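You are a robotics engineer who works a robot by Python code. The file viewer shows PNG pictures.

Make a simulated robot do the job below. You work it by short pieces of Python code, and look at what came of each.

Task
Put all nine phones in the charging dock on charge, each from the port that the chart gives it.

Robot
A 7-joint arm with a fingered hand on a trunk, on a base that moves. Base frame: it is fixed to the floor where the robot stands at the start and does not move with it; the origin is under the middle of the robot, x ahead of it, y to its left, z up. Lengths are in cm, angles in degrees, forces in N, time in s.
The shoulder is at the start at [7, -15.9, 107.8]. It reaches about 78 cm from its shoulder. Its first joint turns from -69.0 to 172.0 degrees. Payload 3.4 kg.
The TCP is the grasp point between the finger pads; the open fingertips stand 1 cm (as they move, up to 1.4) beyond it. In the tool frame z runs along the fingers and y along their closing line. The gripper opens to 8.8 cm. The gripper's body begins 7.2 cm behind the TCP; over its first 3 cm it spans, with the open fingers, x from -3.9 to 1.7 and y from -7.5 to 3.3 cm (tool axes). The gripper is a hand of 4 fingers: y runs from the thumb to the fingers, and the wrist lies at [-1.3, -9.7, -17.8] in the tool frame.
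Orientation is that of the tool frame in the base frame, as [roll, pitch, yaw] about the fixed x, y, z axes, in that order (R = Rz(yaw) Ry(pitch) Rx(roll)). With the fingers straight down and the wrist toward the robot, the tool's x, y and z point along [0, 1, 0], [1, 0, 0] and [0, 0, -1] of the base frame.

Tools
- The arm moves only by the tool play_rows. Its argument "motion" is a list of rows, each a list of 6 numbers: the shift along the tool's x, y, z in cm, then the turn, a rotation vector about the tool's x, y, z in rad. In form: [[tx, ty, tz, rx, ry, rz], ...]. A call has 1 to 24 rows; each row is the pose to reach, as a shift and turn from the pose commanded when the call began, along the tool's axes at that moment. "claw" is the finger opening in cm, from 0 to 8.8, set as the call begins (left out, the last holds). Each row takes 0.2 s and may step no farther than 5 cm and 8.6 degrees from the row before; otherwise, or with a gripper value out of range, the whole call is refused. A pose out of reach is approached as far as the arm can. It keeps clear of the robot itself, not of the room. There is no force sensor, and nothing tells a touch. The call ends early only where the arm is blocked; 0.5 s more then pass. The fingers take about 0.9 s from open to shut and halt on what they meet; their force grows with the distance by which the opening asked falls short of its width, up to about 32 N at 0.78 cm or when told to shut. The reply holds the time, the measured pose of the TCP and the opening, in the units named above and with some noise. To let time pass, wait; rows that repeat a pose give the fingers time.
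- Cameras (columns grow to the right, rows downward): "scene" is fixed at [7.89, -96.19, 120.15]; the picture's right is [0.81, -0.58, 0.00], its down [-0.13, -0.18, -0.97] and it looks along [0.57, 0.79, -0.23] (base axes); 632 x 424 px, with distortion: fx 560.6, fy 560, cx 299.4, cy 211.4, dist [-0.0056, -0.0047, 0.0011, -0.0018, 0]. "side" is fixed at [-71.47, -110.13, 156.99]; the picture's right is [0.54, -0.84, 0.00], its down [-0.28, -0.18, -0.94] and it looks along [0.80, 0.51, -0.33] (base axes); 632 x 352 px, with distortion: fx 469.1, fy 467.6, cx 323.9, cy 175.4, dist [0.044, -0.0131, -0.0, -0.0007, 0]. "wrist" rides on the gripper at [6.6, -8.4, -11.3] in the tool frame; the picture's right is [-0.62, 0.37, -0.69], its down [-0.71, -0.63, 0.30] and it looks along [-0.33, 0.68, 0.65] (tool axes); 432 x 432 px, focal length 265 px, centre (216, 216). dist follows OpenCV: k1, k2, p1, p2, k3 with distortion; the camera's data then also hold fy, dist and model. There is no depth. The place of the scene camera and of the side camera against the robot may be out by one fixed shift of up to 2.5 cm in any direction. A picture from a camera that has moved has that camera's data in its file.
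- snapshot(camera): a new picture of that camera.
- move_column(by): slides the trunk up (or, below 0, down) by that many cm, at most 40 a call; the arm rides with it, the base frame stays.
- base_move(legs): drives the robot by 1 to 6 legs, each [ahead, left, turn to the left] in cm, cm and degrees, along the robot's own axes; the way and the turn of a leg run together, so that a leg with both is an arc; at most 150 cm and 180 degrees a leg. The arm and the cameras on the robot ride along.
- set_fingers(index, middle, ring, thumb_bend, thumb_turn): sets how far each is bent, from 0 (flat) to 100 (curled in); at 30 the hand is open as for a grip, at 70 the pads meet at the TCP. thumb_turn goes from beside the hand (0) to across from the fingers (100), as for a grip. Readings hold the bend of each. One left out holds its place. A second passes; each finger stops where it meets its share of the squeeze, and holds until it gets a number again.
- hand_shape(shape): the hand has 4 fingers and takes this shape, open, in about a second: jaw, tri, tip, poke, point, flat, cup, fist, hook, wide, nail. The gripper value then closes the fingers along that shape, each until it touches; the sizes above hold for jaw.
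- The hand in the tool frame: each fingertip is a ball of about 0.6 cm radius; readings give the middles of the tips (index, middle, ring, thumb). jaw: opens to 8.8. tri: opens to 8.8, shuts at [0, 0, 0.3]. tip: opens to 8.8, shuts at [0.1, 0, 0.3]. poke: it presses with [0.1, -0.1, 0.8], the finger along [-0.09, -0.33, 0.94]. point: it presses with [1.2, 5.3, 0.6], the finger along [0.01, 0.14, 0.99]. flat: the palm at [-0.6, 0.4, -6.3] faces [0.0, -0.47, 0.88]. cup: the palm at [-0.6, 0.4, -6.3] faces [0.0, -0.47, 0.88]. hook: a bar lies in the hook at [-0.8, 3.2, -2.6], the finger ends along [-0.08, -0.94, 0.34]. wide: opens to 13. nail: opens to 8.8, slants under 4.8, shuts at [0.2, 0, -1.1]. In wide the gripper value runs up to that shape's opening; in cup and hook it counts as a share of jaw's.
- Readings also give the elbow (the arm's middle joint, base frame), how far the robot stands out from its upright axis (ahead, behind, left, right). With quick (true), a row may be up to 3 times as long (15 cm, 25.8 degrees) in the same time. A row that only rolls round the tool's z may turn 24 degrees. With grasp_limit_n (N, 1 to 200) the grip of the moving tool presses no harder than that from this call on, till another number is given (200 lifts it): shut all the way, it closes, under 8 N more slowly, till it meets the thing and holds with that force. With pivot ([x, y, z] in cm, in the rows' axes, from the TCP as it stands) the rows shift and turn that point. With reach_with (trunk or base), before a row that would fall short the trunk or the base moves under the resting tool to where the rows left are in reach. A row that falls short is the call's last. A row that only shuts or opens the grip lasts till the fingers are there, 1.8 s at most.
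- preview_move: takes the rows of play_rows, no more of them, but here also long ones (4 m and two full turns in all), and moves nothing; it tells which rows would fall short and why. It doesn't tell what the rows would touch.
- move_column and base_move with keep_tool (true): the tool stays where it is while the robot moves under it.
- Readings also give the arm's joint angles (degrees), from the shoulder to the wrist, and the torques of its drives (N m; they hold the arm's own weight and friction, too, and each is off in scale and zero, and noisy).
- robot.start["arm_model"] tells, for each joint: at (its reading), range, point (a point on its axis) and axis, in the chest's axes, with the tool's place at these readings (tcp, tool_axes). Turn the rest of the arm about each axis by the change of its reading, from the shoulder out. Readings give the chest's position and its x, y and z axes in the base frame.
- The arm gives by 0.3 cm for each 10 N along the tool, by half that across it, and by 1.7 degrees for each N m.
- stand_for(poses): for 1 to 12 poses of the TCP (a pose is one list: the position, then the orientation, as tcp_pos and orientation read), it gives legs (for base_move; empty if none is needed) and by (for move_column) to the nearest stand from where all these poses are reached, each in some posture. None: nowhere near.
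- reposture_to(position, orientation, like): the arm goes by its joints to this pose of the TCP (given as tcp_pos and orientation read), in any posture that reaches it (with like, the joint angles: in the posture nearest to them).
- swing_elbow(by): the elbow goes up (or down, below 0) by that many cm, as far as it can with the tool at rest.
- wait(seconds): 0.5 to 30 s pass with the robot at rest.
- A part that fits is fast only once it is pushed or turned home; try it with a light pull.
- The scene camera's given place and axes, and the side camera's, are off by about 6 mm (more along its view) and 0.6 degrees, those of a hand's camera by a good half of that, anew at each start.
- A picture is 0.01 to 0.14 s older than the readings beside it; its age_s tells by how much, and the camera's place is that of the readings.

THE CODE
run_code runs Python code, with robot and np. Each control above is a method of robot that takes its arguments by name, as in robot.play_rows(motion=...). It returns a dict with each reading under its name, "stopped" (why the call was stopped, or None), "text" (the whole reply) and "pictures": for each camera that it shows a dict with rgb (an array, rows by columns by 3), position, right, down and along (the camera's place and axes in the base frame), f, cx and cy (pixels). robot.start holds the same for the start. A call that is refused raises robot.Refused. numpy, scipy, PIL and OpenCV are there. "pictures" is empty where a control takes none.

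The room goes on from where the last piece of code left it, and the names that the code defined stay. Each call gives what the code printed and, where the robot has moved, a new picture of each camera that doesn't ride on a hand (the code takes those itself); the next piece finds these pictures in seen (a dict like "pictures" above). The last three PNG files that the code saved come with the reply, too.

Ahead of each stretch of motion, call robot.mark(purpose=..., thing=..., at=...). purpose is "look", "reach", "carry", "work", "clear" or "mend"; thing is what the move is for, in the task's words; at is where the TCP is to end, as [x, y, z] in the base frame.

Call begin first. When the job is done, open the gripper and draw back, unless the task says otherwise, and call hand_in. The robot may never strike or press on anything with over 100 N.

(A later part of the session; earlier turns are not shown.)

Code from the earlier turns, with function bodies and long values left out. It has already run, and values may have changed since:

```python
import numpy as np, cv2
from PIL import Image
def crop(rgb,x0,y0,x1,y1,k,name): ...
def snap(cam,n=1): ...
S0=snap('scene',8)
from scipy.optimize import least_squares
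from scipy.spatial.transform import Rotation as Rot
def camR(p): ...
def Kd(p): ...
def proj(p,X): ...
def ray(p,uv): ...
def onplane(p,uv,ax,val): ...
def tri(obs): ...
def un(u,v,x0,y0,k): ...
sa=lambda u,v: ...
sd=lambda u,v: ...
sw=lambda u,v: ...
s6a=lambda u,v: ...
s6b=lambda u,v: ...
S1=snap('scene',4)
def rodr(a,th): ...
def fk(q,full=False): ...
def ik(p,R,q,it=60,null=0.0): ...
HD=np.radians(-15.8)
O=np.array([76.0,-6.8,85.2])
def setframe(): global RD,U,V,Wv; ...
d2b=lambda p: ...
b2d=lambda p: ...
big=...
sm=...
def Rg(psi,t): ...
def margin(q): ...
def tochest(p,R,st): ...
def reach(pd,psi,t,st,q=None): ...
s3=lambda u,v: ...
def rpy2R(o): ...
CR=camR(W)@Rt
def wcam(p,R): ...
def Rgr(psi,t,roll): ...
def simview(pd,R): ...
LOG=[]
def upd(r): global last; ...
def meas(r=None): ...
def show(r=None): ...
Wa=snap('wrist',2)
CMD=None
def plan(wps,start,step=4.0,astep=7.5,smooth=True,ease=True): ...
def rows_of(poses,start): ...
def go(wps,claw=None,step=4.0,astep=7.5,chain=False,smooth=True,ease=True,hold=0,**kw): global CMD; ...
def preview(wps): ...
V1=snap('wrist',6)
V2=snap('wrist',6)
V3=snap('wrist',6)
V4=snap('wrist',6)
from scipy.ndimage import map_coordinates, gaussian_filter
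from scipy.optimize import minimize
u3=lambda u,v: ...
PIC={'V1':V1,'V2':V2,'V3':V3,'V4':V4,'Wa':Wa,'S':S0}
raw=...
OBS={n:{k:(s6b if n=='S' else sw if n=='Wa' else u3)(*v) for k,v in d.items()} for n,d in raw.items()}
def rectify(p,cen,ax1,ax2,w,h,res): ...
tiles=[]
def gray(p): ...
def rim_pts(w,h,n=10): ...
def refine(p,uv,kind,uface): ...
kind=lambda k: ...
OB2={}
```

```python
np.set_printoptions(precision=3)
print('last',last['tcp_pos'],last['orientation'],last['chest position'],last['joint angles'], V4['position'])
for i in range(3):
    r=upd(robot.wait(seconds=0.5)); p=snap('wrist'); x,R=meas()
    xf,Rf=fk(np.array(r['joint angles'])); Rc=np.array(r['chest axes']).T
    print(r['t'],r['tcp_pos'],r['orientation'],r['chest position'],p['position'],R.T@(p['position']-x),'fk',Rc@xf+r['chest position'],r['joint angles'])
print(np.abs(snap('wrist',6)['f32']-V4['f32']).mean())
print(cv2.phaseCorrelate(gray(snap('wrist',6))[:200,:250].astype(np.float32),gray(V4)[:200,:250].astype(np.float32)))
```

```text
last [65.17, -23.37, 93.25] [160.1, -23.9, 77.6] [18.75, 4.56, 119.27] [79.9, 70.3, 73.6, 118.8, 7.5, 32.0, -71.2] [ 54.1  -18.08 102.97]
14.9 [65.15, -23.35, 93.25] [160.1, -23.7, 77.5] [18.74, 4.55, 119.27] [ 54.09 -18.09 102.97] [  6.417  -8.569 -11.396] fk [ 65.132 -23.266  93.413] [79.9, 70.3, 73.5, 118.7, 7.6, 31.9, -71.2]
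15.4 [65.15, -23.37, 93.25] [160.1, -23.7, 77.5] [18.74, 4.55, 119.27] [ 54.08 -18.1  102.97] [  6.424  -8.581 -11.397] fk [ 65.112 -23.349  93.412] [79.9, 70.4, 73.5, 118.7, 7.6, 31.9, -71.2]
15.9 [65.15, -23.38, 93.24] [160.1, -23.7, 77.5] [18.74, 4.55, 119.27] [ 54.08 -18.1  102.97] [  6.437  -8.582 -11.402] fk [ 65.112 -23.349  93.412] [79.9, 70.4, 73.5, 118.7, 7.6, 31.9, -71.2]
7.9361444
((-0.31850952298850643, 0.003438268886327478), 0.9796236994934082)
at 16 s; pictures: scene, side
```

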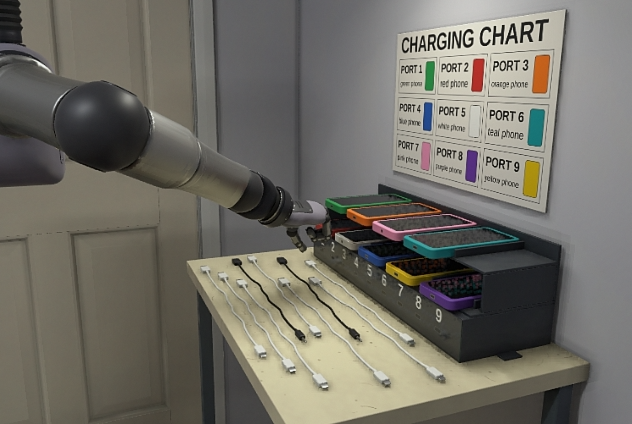

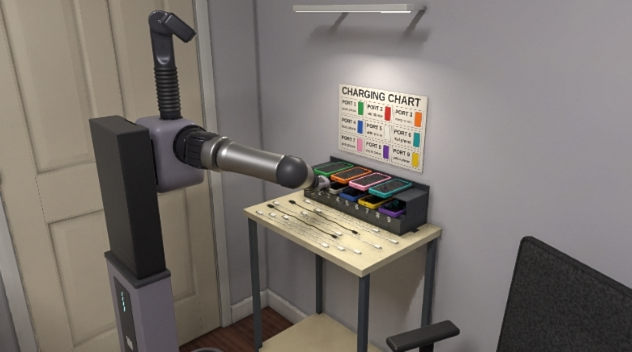

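```python
V4b=snap('wrist',6); PIC['V4']=V4b
for k,uv in OBS['V4'].items():
    if k[0] in 'DP': OB2['V4'][k]=refine(V4b,uv,kind(k),1.5 if k[0]=='D' else 0.8)
RDG={'V1':LOG[2],'V2':LOG[3],'V3':LOG[4],'V4':LOG[-1],'Wa':LOG[1]}
CT0=np.array([6.5,-8.48,-11.24])
def adj(p,d):
    "apply correction d (t in cam axes cm, rotvec deg in cam axes)"
    q=dict(p); Rc=Rot.from_matrix(camR(p)).as_matrix(); q['position']=np.array(p['position'])+d[:3]@Rc
    Rn=Rot.from_rotvec(np.radians(d[3:6])).as_matrix()@Rc; q['right'],q['down'],q['along']=Rn; return q
def ba(mode,sp=0.03,sr=0.05,verbose=True):
    wn=[n for n in OB2 if n!='S']
    base={}
    for n in wn:
        if mode=='cam': base[n]=PIC[n]
        else:
            x,R=meas(RDG[n]); c=dict(PIC[n]); c.update(position=x+R@CT0,right=R@CR[0],down=R@CR[1],along=R@CR[2]); base[n]=c
    def unpack(z):
        he=z[:6]; sc=z[6:12]; u0,v0,h0,yaw,sp_,h1,h2,uf=z[12:20]; dp=z[20:47].reshape(9,3); corner=z[47:53].reshape(2,3); dv=z[53:].reshape(-1,6)
        c,s=np.cos(np.radians(yaw)),np.sin(np.radians(yaw)); M=np.array([[c,-s,0],[s,c,0],[0,0,1]]); X={}
        for i in range(9):
            X['D%d'%(i+1)]=d2b(np.array([u0,v0,0])+M@np.array([0,-sp_*(i-4),h0]))
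            X['P%d'%(i+1)]=d2b(np.array([u0,v0,0])+M@(np.array([uf,-sp_*(i-4),h1 if i%2==0 else h2])+dp[i]))
        X['FL']=d2b(np.array([u0,v0,0])+M@np.array([0,corner[0,1],corner[0,2]])); X['FR']=d2b(np.array([u0,v0,0])+M@np.array([0,corner[1,1],corner[1,2]]))
        cams={n:adj(adj(base[n],he),dv[i]) for i,n in enumerate(wn)}; cams['S']=adj(S0,sc)
        return X,cams,he,sc,dp,dv,corner
    def res(z):
        X,cams,he,sc,dp,dv,co=unpack(z); r=[]
        for n in OB2:
            ks=list(OB2[n]); e=proj(cams[n],np.array([X[k] for k in ks]))-np.array([OB2[n][k] for k in ks])
            w=np.array([0.6 if (k[0]=='F' or n=='Wa') else 0.35 if n=='S' else 0.15 for k in ks]); r.append((e/w[:,None]).ravel())
        r+= [he[:3]/0.3,he[3:]/0.35,sc[:3]/1.5,sc[3:]/0.6,(dp/np.array([0.1,0.5,0.02])).ravel(),(dv/np.array([sp]*3+[sr]*3)).ravel(),co[:,0],[(co[0,2]-co[1,2])/0.02]]
        return np.concatenate(r)
    z=np.r_[np.zeros(12),1.5,-26.2,2.4,0,5,7.1,12.7,-0.6,np.zeros(27),0,25,0,0,-25,0,np.zeros(6*len(wn))]
    s=least_squares(res,z); X,cams,he,sc,dp,dv,co=unpack(s.x)
    sd_=np.sqrt(np.diag(np.linalg.inv(s.jac.T@s.jac)))
    if verbose:
        print(mode,'cost',s.cost,'he',he,'+-',sd_[:6],'\nsc',sc,'\ndock',s.x[12:20],'+-',sd_[12:20],'corner',co[:,1:].ravel()); print('dp',dp[:,0],dp[:,1]); print(dv)
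    return X,cams,s.x
Xc,camsc,zc=ba('cam'); Xt,camst,zt=ba('tcp')
```

```text
cam cost 47.673554302598326 he [-0.005  0.486 -0.069  0.145  0.396  0.301] +- [0.174 0.132 0.197 0.136 0.138 0.069] 
sc [ 1.972  0.466 -1.604 -0.064  0.234 -0.108] 
dock [  1.057 -26.336   1.985   1.328   4.999   6.703  12.309  -0.632] +- [0.195 0.201 0.117 0.094 0.006 0.117 0.118 0.051] corner [ 24.845  -0.448 -24.924  -0.443]
dp [ 0.041 -0.008 -0.007  0.01   0.003  0.034 -0.018 -0.045 -0.011] [-0.796 -0.647 -0.42  -0.241 -0.013  0.174  0.366  0.545  0.792]
[[ 0.004 -0.013 -0.    -0.02  -0.01  -0.004]
 [ 0.034 -0.041 -0.021 -0.042 -0.015 -0.039]
 [-0.016  0.053 -0.025  0.078 -0.001 -0.009]
 [-0.03  -0.005  0.047 -0.038  0.034  0.046]
 [ 0.007  0.01  -0.001  0.025  0.     0.012]]
tcp cost 37.99795516520374 he [0.201 0.22  0.113 0.133 0.194 0.214] +- [0.174 0.132 0.199 0.136 0.137 0.069] 
sc [ 2.134  0.246 -1.755 -0.097  0.046 -0.063] 
dock [  1.547 -26.472   2.25    1.091   5.009   6.968  12.585  -0.647] +- [0.195 0.202 0.117 0.094 0.006 0.117 0.118 0.052] corner [ 24.853  -0.179 -24.986  -0.175]
dp [ 0.017 -0.055 -0.007  0.008  0.005  0.037  0.014 -0.027  0.007] [-0.805 -0.631 -0.406 -0.213 -0.005  0.183  0.386  0.547  0.789]
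[[-0.008  0.006  0.015  0.018  0.012 -0.009]
 [-0.001  0.014 -0.007  0.016  0.007  0.014]
 [-0.006 -0.019 -0.002 -0.012 -0.02  -0.026]
 [-0.004  0.003 -0.007 -0.019  0.034  0.013]
 [ 0.021 -0.002  0.001 -0.    -0.029  0.012]]
at 16 s; pictures: none, as the robot has not moved
```

```python
np.set_printoptions(precision=2)
O=d2b([zt[12],zt[13],-0.18]); HD=HD+np.radians(zt[15]); setframe(); print(O,np.degrees(HD))
HE=zt[:6].copy(); SC=zt[6:12].copy()
def wc(p,r=None):
    x,R=meas(r); c=dict(p); c.update(position=x+R@CT0,right=R@CR[0],down=R@CR[1],along=R@CR[2]); return adj(c,HE)
SCal=adj(S0,SC)
smd={k:b2d(onplane(SCal,sm[k],2,O[2]+0.45)) for k in sm}; bigd={k:b2d(onplane(SCal,s6a(*big[k]),2,O[2]+0.5)) for k in big}
for k in big: print(k,bigd[k],smd[k])
def topview(c,cen,w,h,res,z):
    t=rectify(c,d2b([cen[0],cen[1],z]),-V,-U,w,h,res).copy()
    return t
def grid(t,cen,w,h,res,stepg=0.5):
    for a in np.arange(np.ceil((cen[1]-w/2)/stepg)*stepg,cen[1]+w/2,stepg):
        x=int((cen[1]+w/2-a)/res); L=12 if abs(a-round(a))<1e-6 else 6; cv2.line(t,(x,0),(x,L),(255,0,0),1)
        if L==12: cv2.putText(t,'%d'%round(a),(x-8,24),0,0.4,(255,0,0),1)
    for a in np.arange(np.ceil((cen[0]-h/2)/stepg)*stepg,cen[0]+h/2,stepg):
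        y=int((cen[0]+h/2-a)/res); L=12 if abs(a-round(a))<1e-6 else 6; cv2.line(t,(0,y),(L,y),(255,0,0),1)
        if L==12: cv2.putText(t,'%d'%round(a),(14,y+4),0,0.4,(255,0,0),1)
    return t
tl=[]
for n,cen,z in [('V4',bigd['F'],0.8),('V4',bigd['H'],0.8),('V2',smd['F'],0.65),('V1',smd['B'],0.65),('V3',smd['G'],0.8),('V1',smd['D'],0.8)]:
    tl.append(grid(topview(camst[n],cen,6,4,0.01,z),cen,6,4,0.01))
Image.fromarray(np.vstack([np.hstack(tl[i:i+2]) for i in(0,2,4)])).save('a.png')
```

```text
[ 70.28 -32.69  85.02] -14.709366304310613
A [-23.31  22.63   0.5 ] [-23.25 -13.35   0.45]
B [-21.08  17.57   0.5 ] [-21.   -18.28   0.45]
C [-18.73  12.84   0.5 ] [-18.81 -23.18   0.45]
D [-16.51  24.87   0.5 ] [-16.62 -10.77   0.45]
E [-13.13  25.55   0.5 ] [-14.02 -10.12   0.45]
F [-11.58  10.53   0.5 ] [-11.55 -25.27   0.45]
G [-7.87 22.34  0.5 ] [ -9.27 -13.26   0.45]
H [-6.19  8.83  0.5 ] [ -4.9  -26.75   0.45]
I [-3.06 18.75  0.5 ] [ -3.14 -17.23   0.45]
at 16 s; pictures: a.png
```

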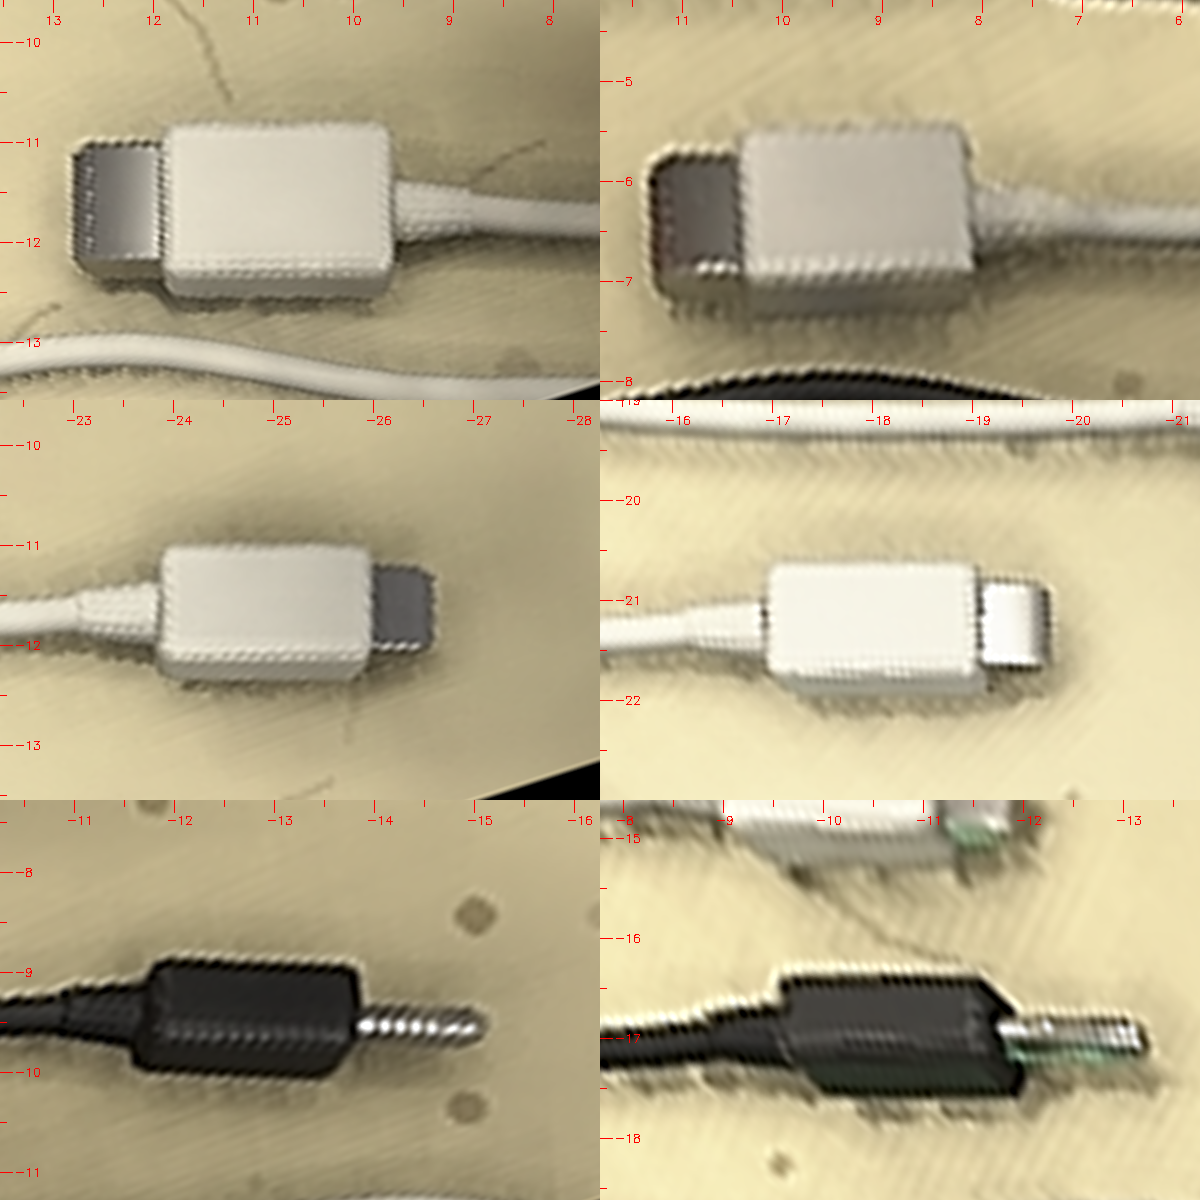

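```python
xS,RS=np.array([44.18,0.5,111.6]),rpy2R([180,-0.1,90])
def toolplane(c,uv,x0,R,xt):
    o,v=ray(c,uv); o=R.T@(o-x0); v=R.T@v; return o+v*(xt-o[0])/v[0]
s5=lambda u,v:un(u,v,0,0,5)
for nm,uv,xt in [('thumb tip',(567,680),0),('index tip',(838,663),0),('ring tip',(704,557),-2.1),('ring PIP',(797,585),-2.9),('ring DIP',(732,594),-2.8),('ring MCP',(788,472),-3.2),('index DIP',(823,630),-0.4),('thumb IP',(587,627),-0.6),('thumb MCP',(598,545),0),('cam',(345,305),6.5)]:
    print(nm,toolplane(SCal,s5(*uv),xS,RS,xt))
im=np.array(Image.fromarray(S1['rgb'][40:150,90:190]).resize((900,990),Image.BICUBIC))
def draw(im,c,P,x0,y0,k,col=(255,0,0),line=True,closed=False):
    q=(proj(c,P)-[x0,y0]+0.5)*k-0.5
    if line: cv2.polylines(im,[np.round(q*16).astype(np.int32)],closed,col,1,cv2.LINE_AA,4)
    else:
        for a in q: cv2.circle(im,tuple(np.round(a*16).astype(int)),40,col,-1,cv2.LINE_AA,4)
draw(im,SCal,xS+np.array([[0.05,4.84,0.22],[-0.78,-0.3,-3.52],[-2.1,-0.6,-4.21],[-0.03,-4.94,0.1]])@RS.T,90,40,9,line=False)
Image.fromarray(im).save('a.png')
# wrist: fingertip balls
def ball(im,c,X,r,x0,y0,k,col=(0,255,0)):
    d=X-c['position']; d/=np.linalg.norm(d); a=np.cross(d,[0,0,1.]); a/=np.linalg.norm(a); b=np.cross(d,a); th=np.linspace(0,6.283,30)
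    draw(im,c,X+r*(np.cos(th)[:,None]*a+np.sin(th)[:,None]*b),x0,y0,k,col)
def zoom(p,x0,y0,w,h,k):
    x0=int(x0);y0=int(y0); M=np.array([[1/k,0,x0+0.5/k-0.5],[0,1/k,y0+0.5/k-0.5]])
    return cv2.warpAffine(p['rgb'],M,(int(w*k),int(h*k)),flags=cv2.INTER_CUBIC|cv2.WARP_INVERSE_MAP)
im=zoom(V1,150,200,110,120,8); x,R=meas(LOG[2]); c=wc(V1,LOG[2])
for t in LOG[2]['fingertips']: ball(im,c,x+R@np.array(t),0.6,150,200,8)
Image.fromarray(im).save('b.png')
```

```text
thumb tip [ 0.   -4.69  0.26]
index tip [0.   5.34 0.18]
ring tip [-2.1  -0.26 -3.95]
ring PIP [-2.9   2.76 -2.92]
ring DIP [-2.8   0.41 -2.68]
ring MCP [-3.2   2.54 -6.86]
index DIP [-0.4   4.66 -1.09]
thumb IP [-0.6  -4.05 -1.6 ]
thumb MCP [ 0.   -3.27 -4.38]
cam [  6.5   -9.42 -12.59]
at 16 s; pictures: a.png, b.png
```

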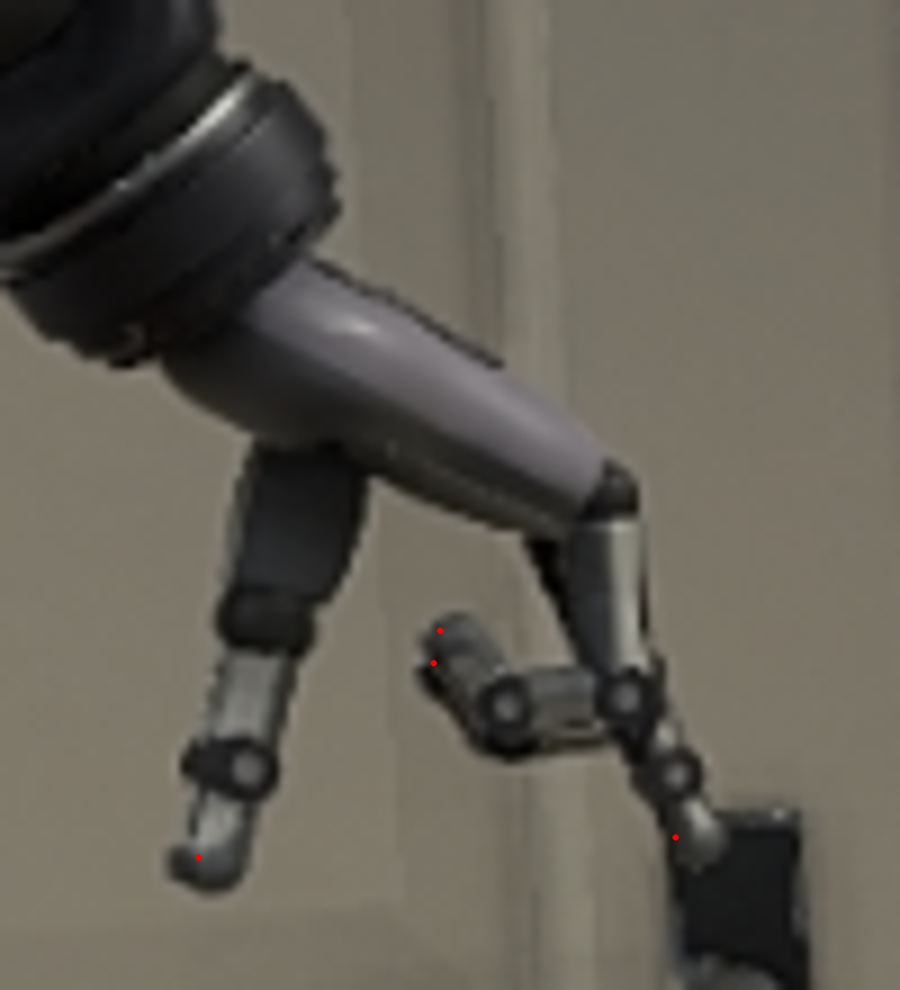

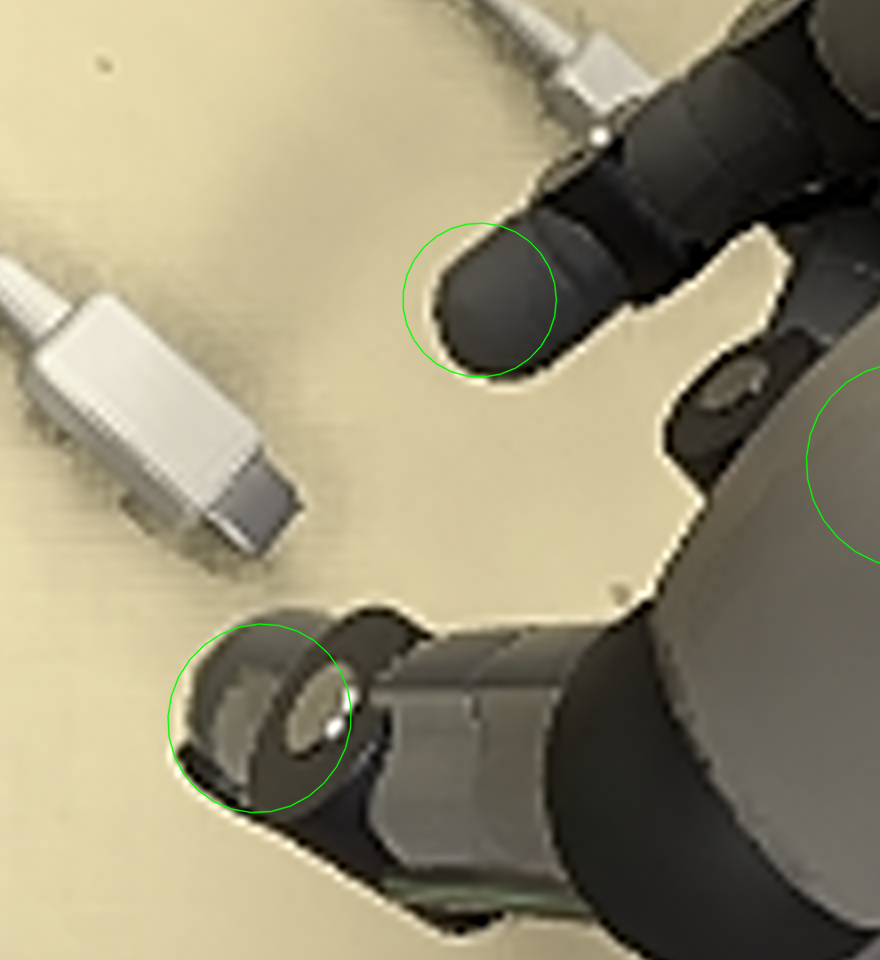

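```python
def dotref(p,uv,r=4):
    g=gray(p); c=np.array(uv,float)
    for i in range(4):
        x0,y0=np.round(c).astype(int); w=g[y0-r-2:y0+r+3,x0-r-2:x0+r+3]; yy,xx=np.mgrid[y0-r-2:y0+r+3,x0-r-2:x0+r+3]
        m=np.hypot(xx-c[0],yy-c[1])<=r; bg=np.median(w[~m]); a=np.clip(bg-w-3,0,None)*m
        c=np.array([(a*xx).sum(),(a*yy).sum()])/a.sum()
    return c
dots={'V1':[(450,490),(398,568),(526,404),(489,423),(476,325),(286,164)],'V2':[(120,806),(176,832),(42,869),(20,706),(480,759)],'V3':[(710,1134),(698,1222),(755,1155),(538,992),(600,1032),(299,923),(452,868),(99,709),(108,970)],'V4':[(156,946),(300,1014),(332,1023),(866,1208),(1048,1251),(931,1115),(632,986)]}
DL=[]
for n,l in dots.items():
    for q in l:
        uv=dotref(PIC[n],u3(*q)); X=b2d(onplane(camst[n],uv,2,O[2])); 
        for d in DL:
            if np.linalg.norm(d['X']-X)<0.5: d['o'][n]=uv; break
        else: DL.append(dict(X=X,o={n:uv}))
DL=[d for d in DL if len(d['o'])>1]
for d in DL: print(d['X'],list(d['o']),b2d(tri([(camst[n],uv) for n,uv in d['o'].items()])[0]))
VIEWS={n:dict(pose=meas(RDG[n]),obs={k:(uv,0.6 if (k[0]=='F' or n=='Wa') else 0.15) for k,uv in OB2[n].items()}) for n in RDG}
for i,d in enumerate(DL):
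    for n,uv in d['o'].items(): VIEWS[n]['obs']['T%d'%i]=(uv,0.25)
DOTS={'T%d'%i:d['X'][:2] for i,d in enumerate(DL)}
TIPOBS=[(np.array([-0.01,-2.03,0.32]),un(285,708,150,200,8),0.8),(np.array([0.12,1.85,0.28]),un(502,312,150,200,8),1.5)]
CRo=Rot.from_matrix(CR).as_matrix()
def camat(x,R,he=None):
    c=dict(f=264.7,cx=216.,cy=216.,position=x+R@CT0,right=R@CRo[0],down=R@CRo[1],along=R@CRo[2]); return adj(c,HE if he is None else he)
def ba2(sp=0.025,sr=0.05,apply=True):
    global HE,SC,O,HD,SCal,MAP
    wn=list(VIEWS); dn=list(DOTS); nd=len(dn)
    def unpack(z):
        he=z[:6]; sc=z[6:12]; u0,v0,ht,yaw,h0,h1,h2,uf=z[12:20]; dp=z[20:47].reshape(9,3); dt=z[47:47+2*nd].reshape(-1,2); dv=z[47+2*nd:].reshape(-1,6)
        M=Rot.from_euler('z',yaw,degrees=True).as_matrix(); o=np.array([u0,v0,ht]); L={}
        for i in range(9):
            L['D%d'%(i+1)]=np.array([0,-5.0*(i-4),h0]); L['P%d'%(i+1)]=np.array([uf,-4.8*(i-4),h1 if i%2==0 else h2])+dp[i]
        L['FL']=np.array([0,24.95,0]); L['FR']=np.array([0,-24.95,0])
        for k,d in zip(dn,dt): L[k]=np.r_[d,0]
        X={k:d2b(o+M@v) for k,v in L.items()}
        return X,L,he,sc,dp,dv
    def res(z):
        X,L,he,sc,dp,dv=unpack(z); r=[]
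        for i,n in enumerate(wn):
            ob=VIEWS[n]['obs']; c=adj(camat(*VIEWS[n]['pose'],he),dv[i]); ks=list(ob)
            r.append(((proj(c,np.array([X[k] for k in ks]))-np.array([ob[k][0] for k in ks]))/np.array([ob[k][1] for k in ks])[:,None]).ravel())
        ks=list(OB2['S']); r.append(((proj(adj(S0,sc),np.array([X[k] for k in ks]))-np.array([OB2['S'][k] for k in ks]))/0.35).ravel())
        c=camat(np.zeros(3),np.eye(3),he)
        for P,uv,s_ in TIPOBS: r.append((proj(c,P)[0]-uv)/s_)
        r+= [he[:3]/0.3,he[3:]/0.35,sc[:3]/1.5,sc[3:]/0.6,(dp/np.array([0.04,0.04,0.01])).ravel(),(dv/np.array([sp]*3+[sr]*3)).ravel()]
        return np.concatenate(r)
    z=np.r_[HE,SC,0,0,0,0,2.43,7.15,12.77,-0.65,np.zeros(27),np.array([DOTS[k] for k in dn]).ravel(),np.zeros(6*len(wn))]
    s=least_squares(res,z,loss='soft_l1',f_scale=2); X,L,he,sc,dp,dv=unpack(s.x); sd_=np.sqrt(np.diag(np.linalg.inv(s.jac.T@s.jac)))
    np.set_printoptions(precision=3)
    print('cost',s.cost,len(s.fun),'he',he,'+-',sd_[:6],'\nsc',sc,'\ndock',s.x[12:20],'+-',sd_[12:20]); print('dp',dp[:,0],dp[:,1]); print('dv max',np.abs(dv).max(0))
    np.set_printoptions(precision=2)
    if apply:
        HE=he.copy(); SC=sc.copy(); O=d2b(s.x[12:15]); HD+=np.radians(s.x[15]); setframe(); SCal=adj(S0,SC); MAP=L
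        for k in dn: DOTS[k]=L[k][:2]
    return dict(zip(wn,dv))
dv=ba2(); print(O,np.degrees(HD))
```

```text
[ -8.   -15.54   0.  ] ['V1', 'V2', 'V3'] [ -7.83 -15.49  -0.13]
[ -9.71 -15.27   0.  ] ['V1', 'V2', 'V3'] [ -9.88 -15.36   0.03]
[ -6.56 -12.13   0.  ] ['V1', 'V2', 'V3'] [ -6.59 -12.11  -0.07]
[-7.63 -4.28  0.  ] ['V1', 'V3', 'V4'] [-7.4  -4.1  -0.18]
[ -7.91 -16.86   0.  ] ['V2', 'V3'] [ -7.83 -16.82  -0.12]
[ -6.43 -10.16   0.  ] ['V3', 'V4'] [ -6.3  -10.2   -0.18]
[-4.02 -6.75  0.  ] ['V3', 'V4'] [-3.86 -6.75 -0.19]
[-4.52  3.24  0.  ] ['V3', 'V4'] [-4.36  3.34 -0.18]
cost 65.30500990455582 225 he [0.069 0.202 0.011 0.228 0.285 0.241] +- [0.045 0.06  0.125 0.099 0.092 0.056] 
sc [ 2.167  0.047 -1.587 -0.001  0.15  -0.394] 
dock [-0.172  0.129 -0.138  0.024  2.547  7.252 12.858 -0.608] +- [0.104 0.051 0.094 0.078 0.019 0.021 0.019 0.029]
dp [-0.008 -0.016 -0.017  0.01  -0.005  0.025  0.009  0.005 -0.003] [ 0.    -0.011  0.    -0.007  0.002 -0.012  0.    -0.037 -0.014]
dv max [0.021 0.014 0.021 0.021 0.042 0.035]
[ 70.15 -32.52  84.88] -14.685382630039728
at 16 s; pictures: none, as the robot has not moved
```

```python
PL={'A':dict(L=2.3,W=1.5,T=0.8,l=0.95,w=1.2,t=0.45),'C':dict(L=2.1,W=1.17,T=0.65,l=0.7,w=0.83,t=0.26),'J':dict(L=2.1,W=0.86,T=0.86,l=1.38,w=0.35,t=0.35)}
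def boxedges(x0,x1,w,t):
    c=np.array([[x,y,z] for x in(x0,x1) for y in(-w/2,w/2) for z in(-t/2,t/2)])
    faces={(0,0):[0,1,3,2],(0,1):[4,5,7,6],(1,0):[0,1,5,4],(1,1):[2,3,7,6],(2,0):[0,2,6,4],(2,1):[1,3,7,5]}
    return c,faces
def drawplug(im,c,kind_,pc,Rp,x0,y0,k,col=(255,0,0)):
    "plug frame: origin body centre, x to the tip, z up"
    m=PL[kind_]; cl=Rp.T@(c['position']-pc)
    for (a,b,w,t) in((-m['L']/2,m['L']/2,m['W'],m['T']),(m['L']/2,m['L']/2+m['l'],m['w'],m['t'])):
        cs,fs=boxedges(a,b,w,t)
        for (ax,sd_),idx in fs.items():
            if (cl[ax]-cs[idx[0],ax])*(1 if sd_ else -1)>0: draw(im,c,pc+cs[idx]@Rp.T,x0,y0,k,col,closed=True)
def Rflat(psi): return RD@Rot.from_euler('z',psi,degrees=True).as_matrix()
def wsnap(n=4):
    p=snap('wrist',n); c=camat(*meas()); c['rgb']=p['rgb']; c['f32']=p['f32']; c['pose']=meas(); c['tips']=np.array(last['fingertips']); return c
def ssnap(n=4):
    p=snap('scene',n); c=dict(SCal); c['rgb']=p['rgb']; c['f32']=p['f32']; return c
def plugview(c,kind_,pc,Rp,w=80,k=7,both=True,col=(255,0,0)):
    uv=proj(c,pc)[0]; x0,y0=int(uv[0]-w/2),int(uv[1]-w/2); a=zoom(c,x0,y0,w,w,k); b=a.copy(); drawplug(b,c,kind_,pc,Rp,x0,y0,k,col)
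    return np.hstack([a,b]) if both else b
def save(im,n='a.png'): Image.fromarray(im).save(n)
robot.mark(purpose="reach",thing="big plug of the white cable for port 1",at=list(d2b([-4.2,18.5,0.8])))
r=go([(d2b([-5.2,18.3,3.6]),Rg(90,40))],claw=4.2,step=3,astep=6); show()
c=wsnap(); W_I=c
save(zoom(c,0,0,432,432,2)); 
cen=[-4,19]; save(grid(topview(c,cen,8,7,0.01,0.8),cen,8,7,0.01),'b.png')
s_=ssnap(); save(zoom(s_,250,200,120,100,7),'c.png')
```

```text
rows 5 t 17.6 tcp [-5.34 18.22  3.61] err [-0.14 -0.08  0.01] ang 0.25 open 4.13 q [84, 48, 65, 99, 36, 14, -75]
t 17.6 stop None tcp(dock) [-5.34 18.22  3.61] open 4.13 q [83.7, 48.4, 65.1, 98.8, 36.1, 13.9, -74.6] tips [0.01, 2.69, 0.3] [-0.09, -2.76, 0.28]
at 18 s; pictures: scene, side, a.png, b.png, c.png
```

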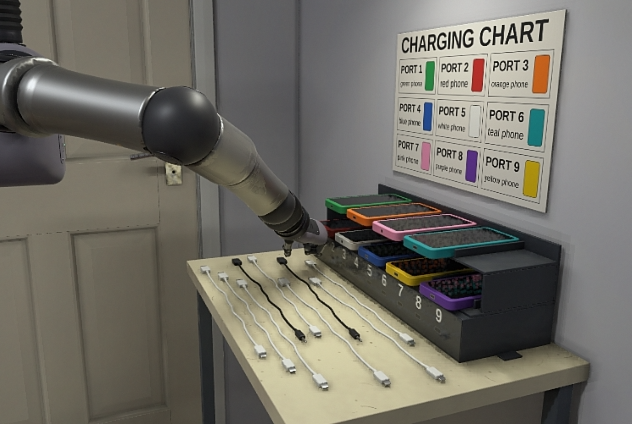

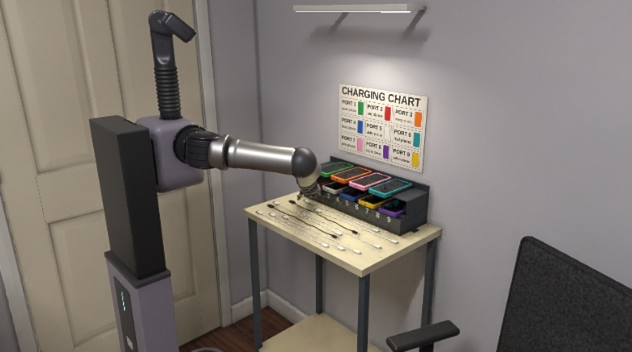

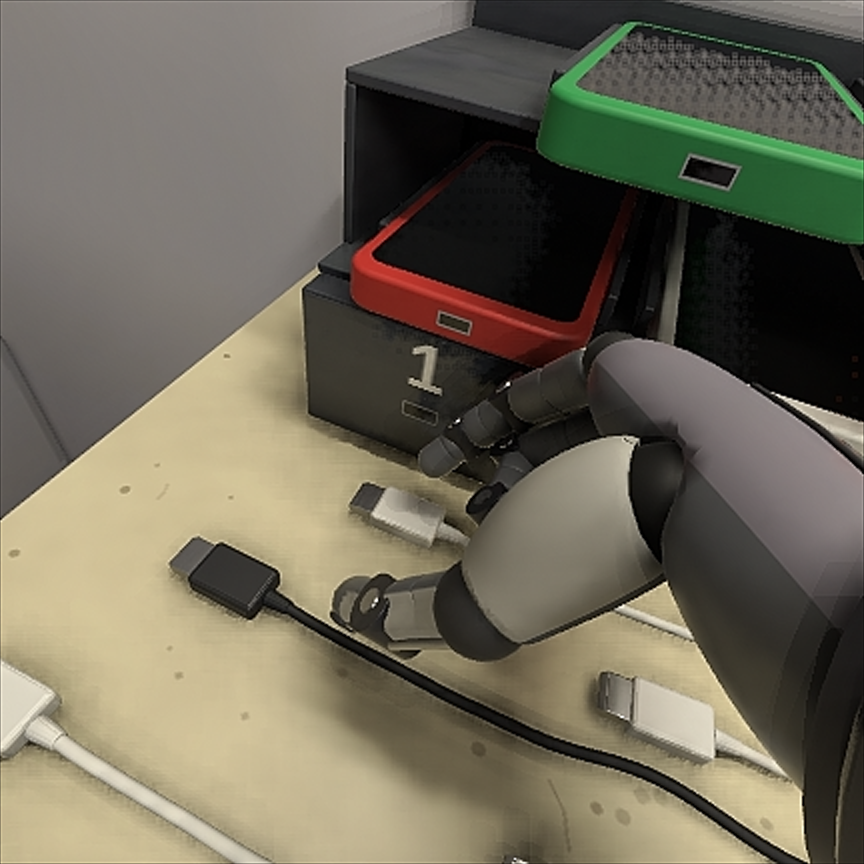

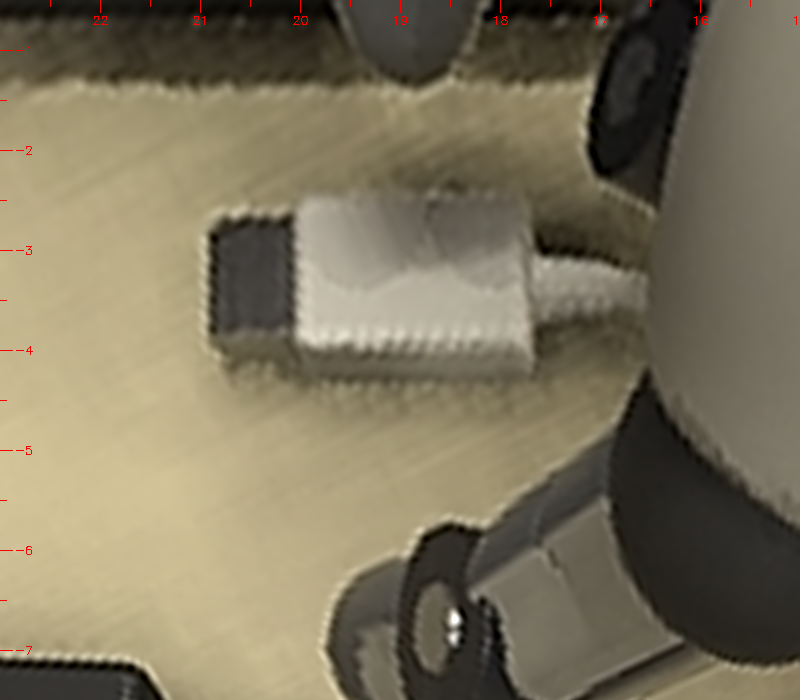

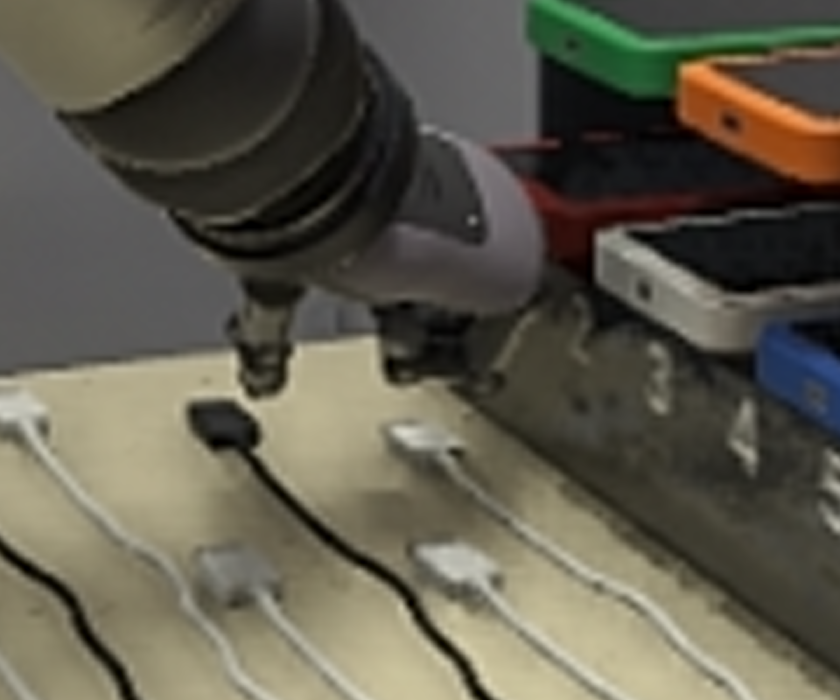

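```python
def addview(name,c,keys,sig=0.15):
    ob={}
    for k in keys:
        uv=proj(c,d2b(MAP[k]))[0]; uv2=refine(c,uv,kind(k),MAP[k][0]); ob[k]=(uv2,sig); print(k,(uv2-uv).round(2),end='; ')
    print(); VIEWS[name]=dict(pose=c['pose'],obs=ob)
addview('WI',W_I,['D1','P1','P2']); VIEWS['WI']['obs']['FL']=(sw(308,413),0.6)
dv=ba2()
c=camat(*W_I['pose']); c['rgb']=W_I['rgb']; c4=camat(*meas(RDG['V4'])); c4['rgb']=V4b['rgb']
print('G cable',b2d(onplane(c,sw(370,655),2,O[2]+0.17)))
pc=d2b([-3.2,18.85,0.4])
save(np.vstack([plugview(c,'A',pc,Rflat(90),70,8),plugview(c4,'A',pc,Rflat(90),70,8)]))
```

```text
D1 [-0.53  0.89]; P1 [-0.26  0.84]; P2 [0.79 0.51]; 
cost 70.46661703632265 239 he [0.112 0.186 0.004 0.291 0.396 0.3  ] +- [0.041 0.046 0.072 0.085 0.073 0.045] 
sc [ 2.265  0.049 -1.63   0.004  0.236 -0.377] 
dock [-0.044 -0.003  0.009  0.097  2.531  7.242 12.853 -0.608] +- [0.06  0.041 0.063 0.062 0.016 0.019 0.018 0.028]
dp [-0.007 -0.023 -0.01   0.01  -0.002  0.022  0.01   0.003 -0.003] [-0.01  -0.027 -0.002 -0.018  0.002 -0.012 -0.003 -0.043 -0.014]
dv max [0.023 0.024 0.04  0.033 0.045 0.036]
G cable [-7.98 17.93  0.17]
at 18 s; pictures: a.png
```

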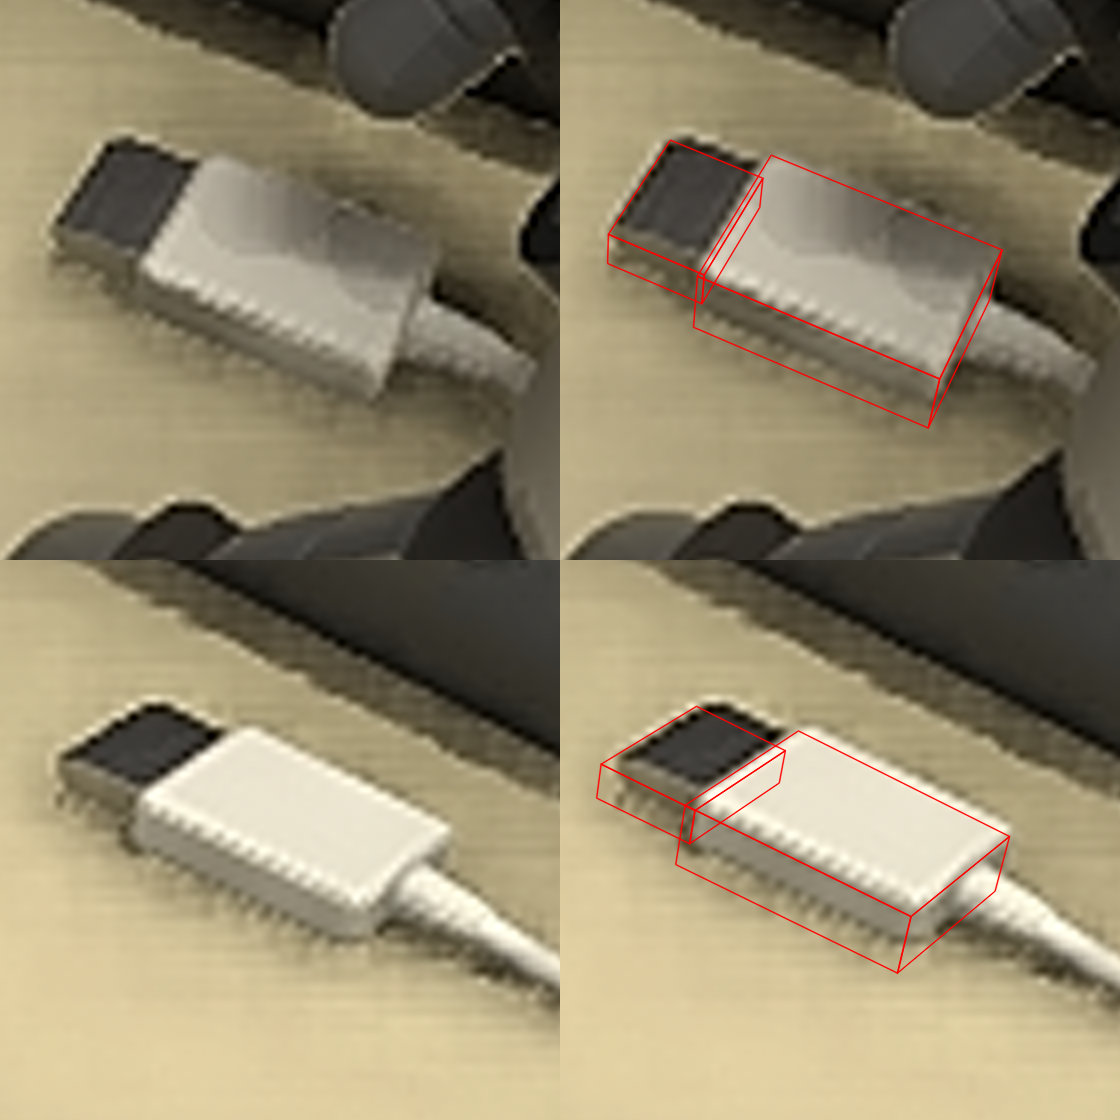

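```python
PP=np.array([0.0,-0.04,0.3])
def at(pin,R): return (d2b(pin)-R@PP,R)
def tipsd(r=None):
    r=r or last; x,R=meas(r); return b2d(x+np.array(r['fingertips'])[[0,3]]@R.T)
def grip(claw,lim=None,n=1):
    global CMD
    a=dict(motion=[[0,0,0,0,0,0]]*n,claw=claw)
    if lim: a['grasp_limit_n']=lim
    r=upd(robot.play_rows(**a)); print('grip t',r['t'],r['stopped'],'open',r['opening'],'tips',r['fingertips'][0],r['fingertips'][3],'dock',tipsd().round(2).tolist()); return r
R=Rg(90,40)
r=go([at([-4.15,18.65,1.6],R),at([-4.1,18.6,0.62],R)],step=1.2); print(tipsd(),r['joint torques'])
c0=wsnap(2)
r=grip(0,15); print(r['joint torques'])
c=wsnap(); save(np.hstack([zoom(c0,140,190,120,130,5),zoom(c,140,190,120,130,5)]))
```

```text
rows 3 t 18.6 tcp [-4.16 18.38  1.04] err [-0.1  -0.02  0.19] ang 0.40 open 4.03 q [79, 45, 67, 92, 33, 11, -74]
[[-1.54 18.47  0.82]
 [-6.93 18.65  0.87]] [10.93, 1.12, 4.4, -0.81, -0.11, 0.24, -0.02]
grip t 19.6 None open 1.68 tips [0.1, 1.61, 0.41] [0.17, -1.69, 0.28] dock [[-2.29, 18.69, 0.85], [-5.59, 18.66, 0.97]]
[8.99, 1.11, 3.66, 0.4, -0.08, 0.2, -0.07]
at 20 s; pictures: scene, side, a.png
```

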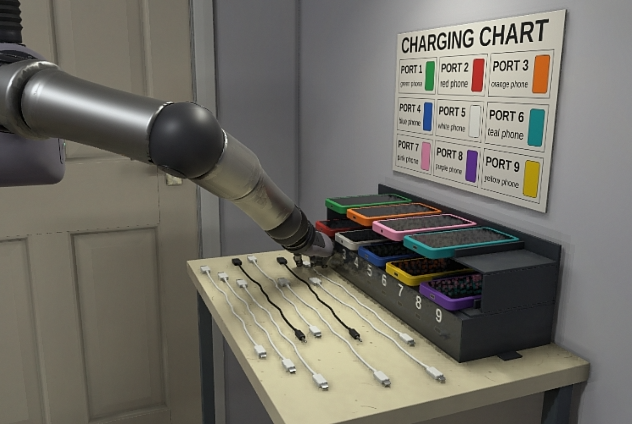

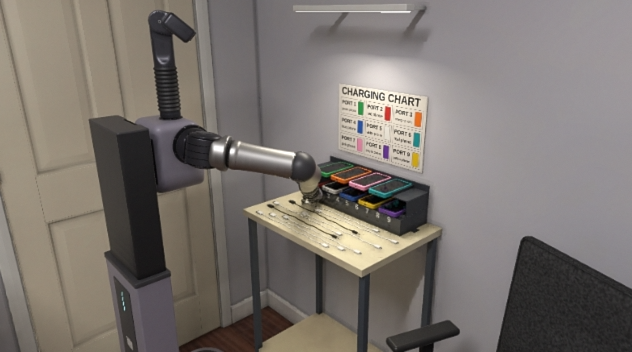

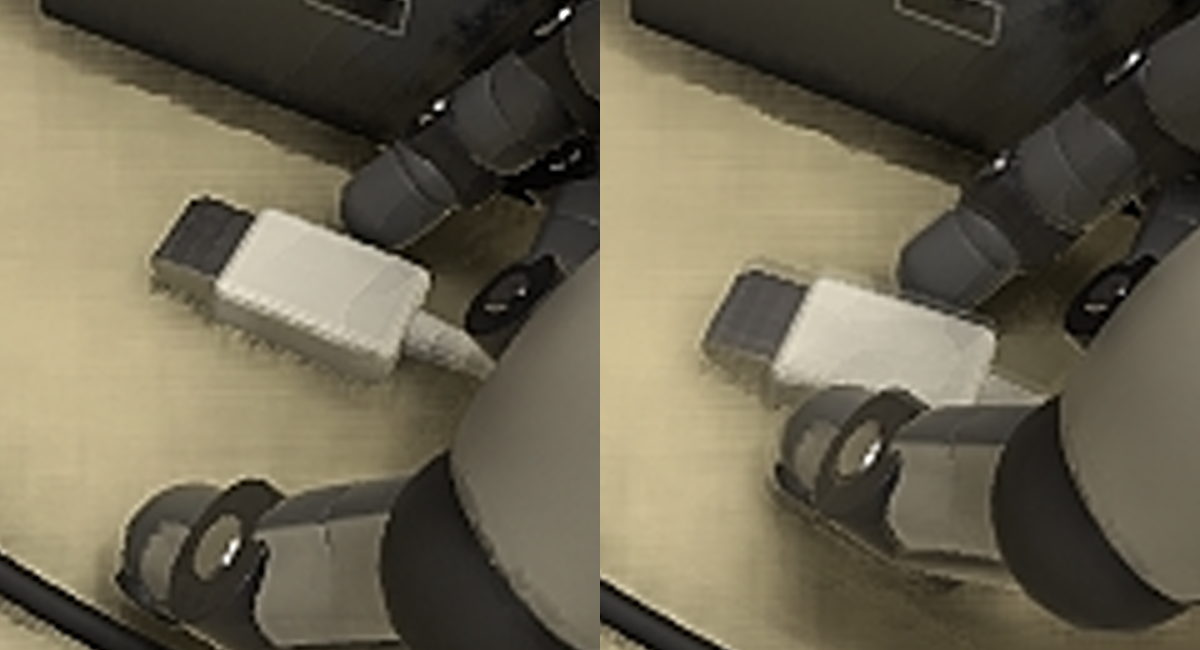

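```python
def settle(s=0.5):
    r=upd(robot.wait(seconds=s)); x,R=meas(); print('settle tcp',b2d(x),'open',r['opening'],'tips',r['fingertips'][0],r['fingertips'][3],'dock',tipsd().round(2).tolist(),'tq',r['joint torques']); return r
r=settle(); print(r['fingertips'],r['bend']); x,R=meas(); print(b2d(x+np.array(r['fingertips'])@R.T), (x-CMD[0])@RD, np.degrees(Rot.from_matrix(R@CMD[1].T).as_rotvec()@RD))
c=wsnap(); s_=ssnap(); save(np.hstack([zoom(c,140,190,120,130,5),zoom(s_,275,235,60,65,10)]))
```

```text
settle tcp [-4.03 18.38  0.91] open 1.37 tips [0.15, 1.01, 0.31] [0.04, -1.28, 0.23] dock [[-3.02, 18.69, 0.78], [-5.31, 18.57, 0.75]] tq [10.76, -0.06, 3.69, 0.28, 0.01, 0.07, -0.12]
[[0.15, 1.01, 0.31], [-0.71, -0.32, -4.24], [-2.1, -0.58, -4.93], [0.04, -1.28, 0.23]] [67.0, 95.0, 97.0, 63.0, 100.0]
[[-3.02 18.69  0.78]
 [-4.39 15.11  3.69]
 [-4.65 13.6   3.32]
 [-5.31 18.57  0.75]] [ 0.03 -0.02  0.06] [ 0.2  -0.38 -0.23]
at 20 s; pictures: scene, side, a.png
```

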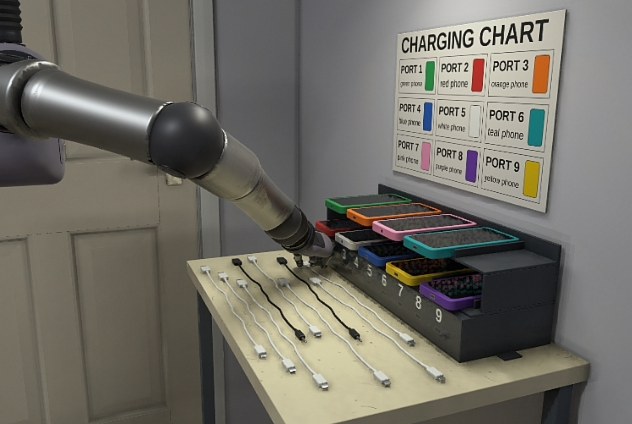

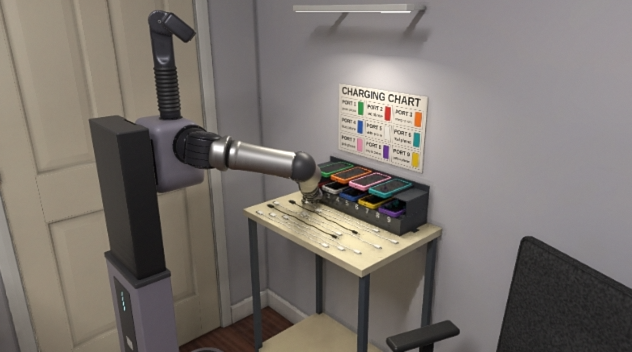

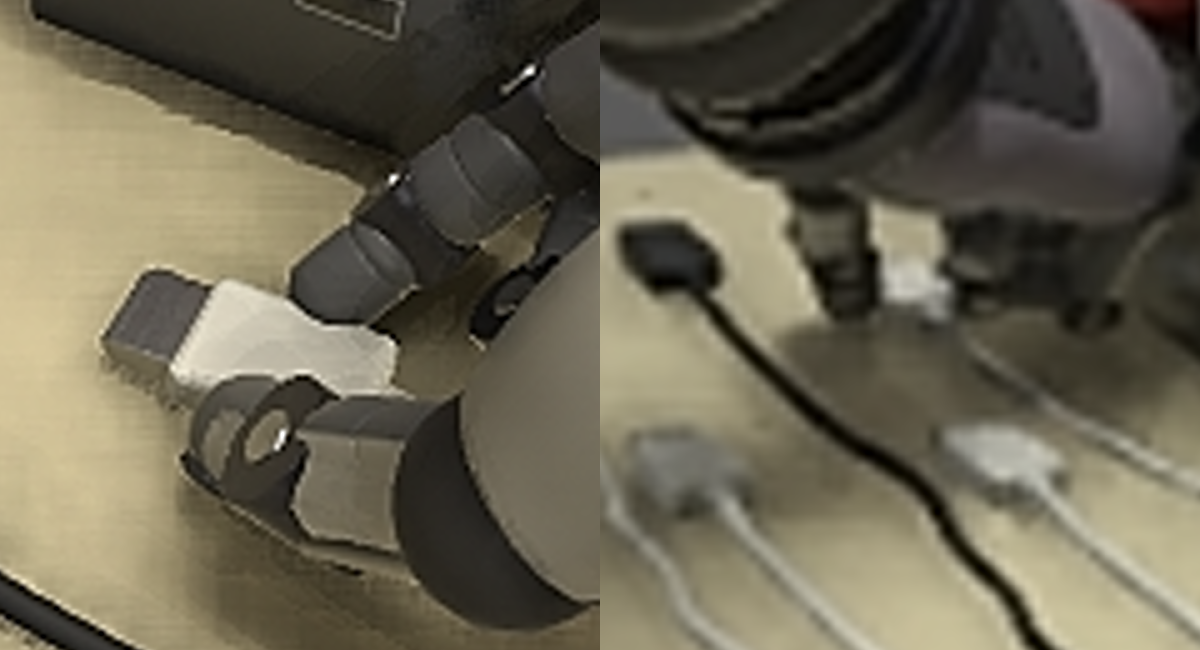

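```python
from scipy.spatial import ConvexHull
from matplotlib.path import Path as MPath
```

```text
Traceback (most recent call last):
  File "code25", line 3, in <module>
    from matplotlib.path import Path as MPath
ModuleNotFoundError: No module named 'matplotlib'
at 20 s; pictures: none, as the robot has not moved
```

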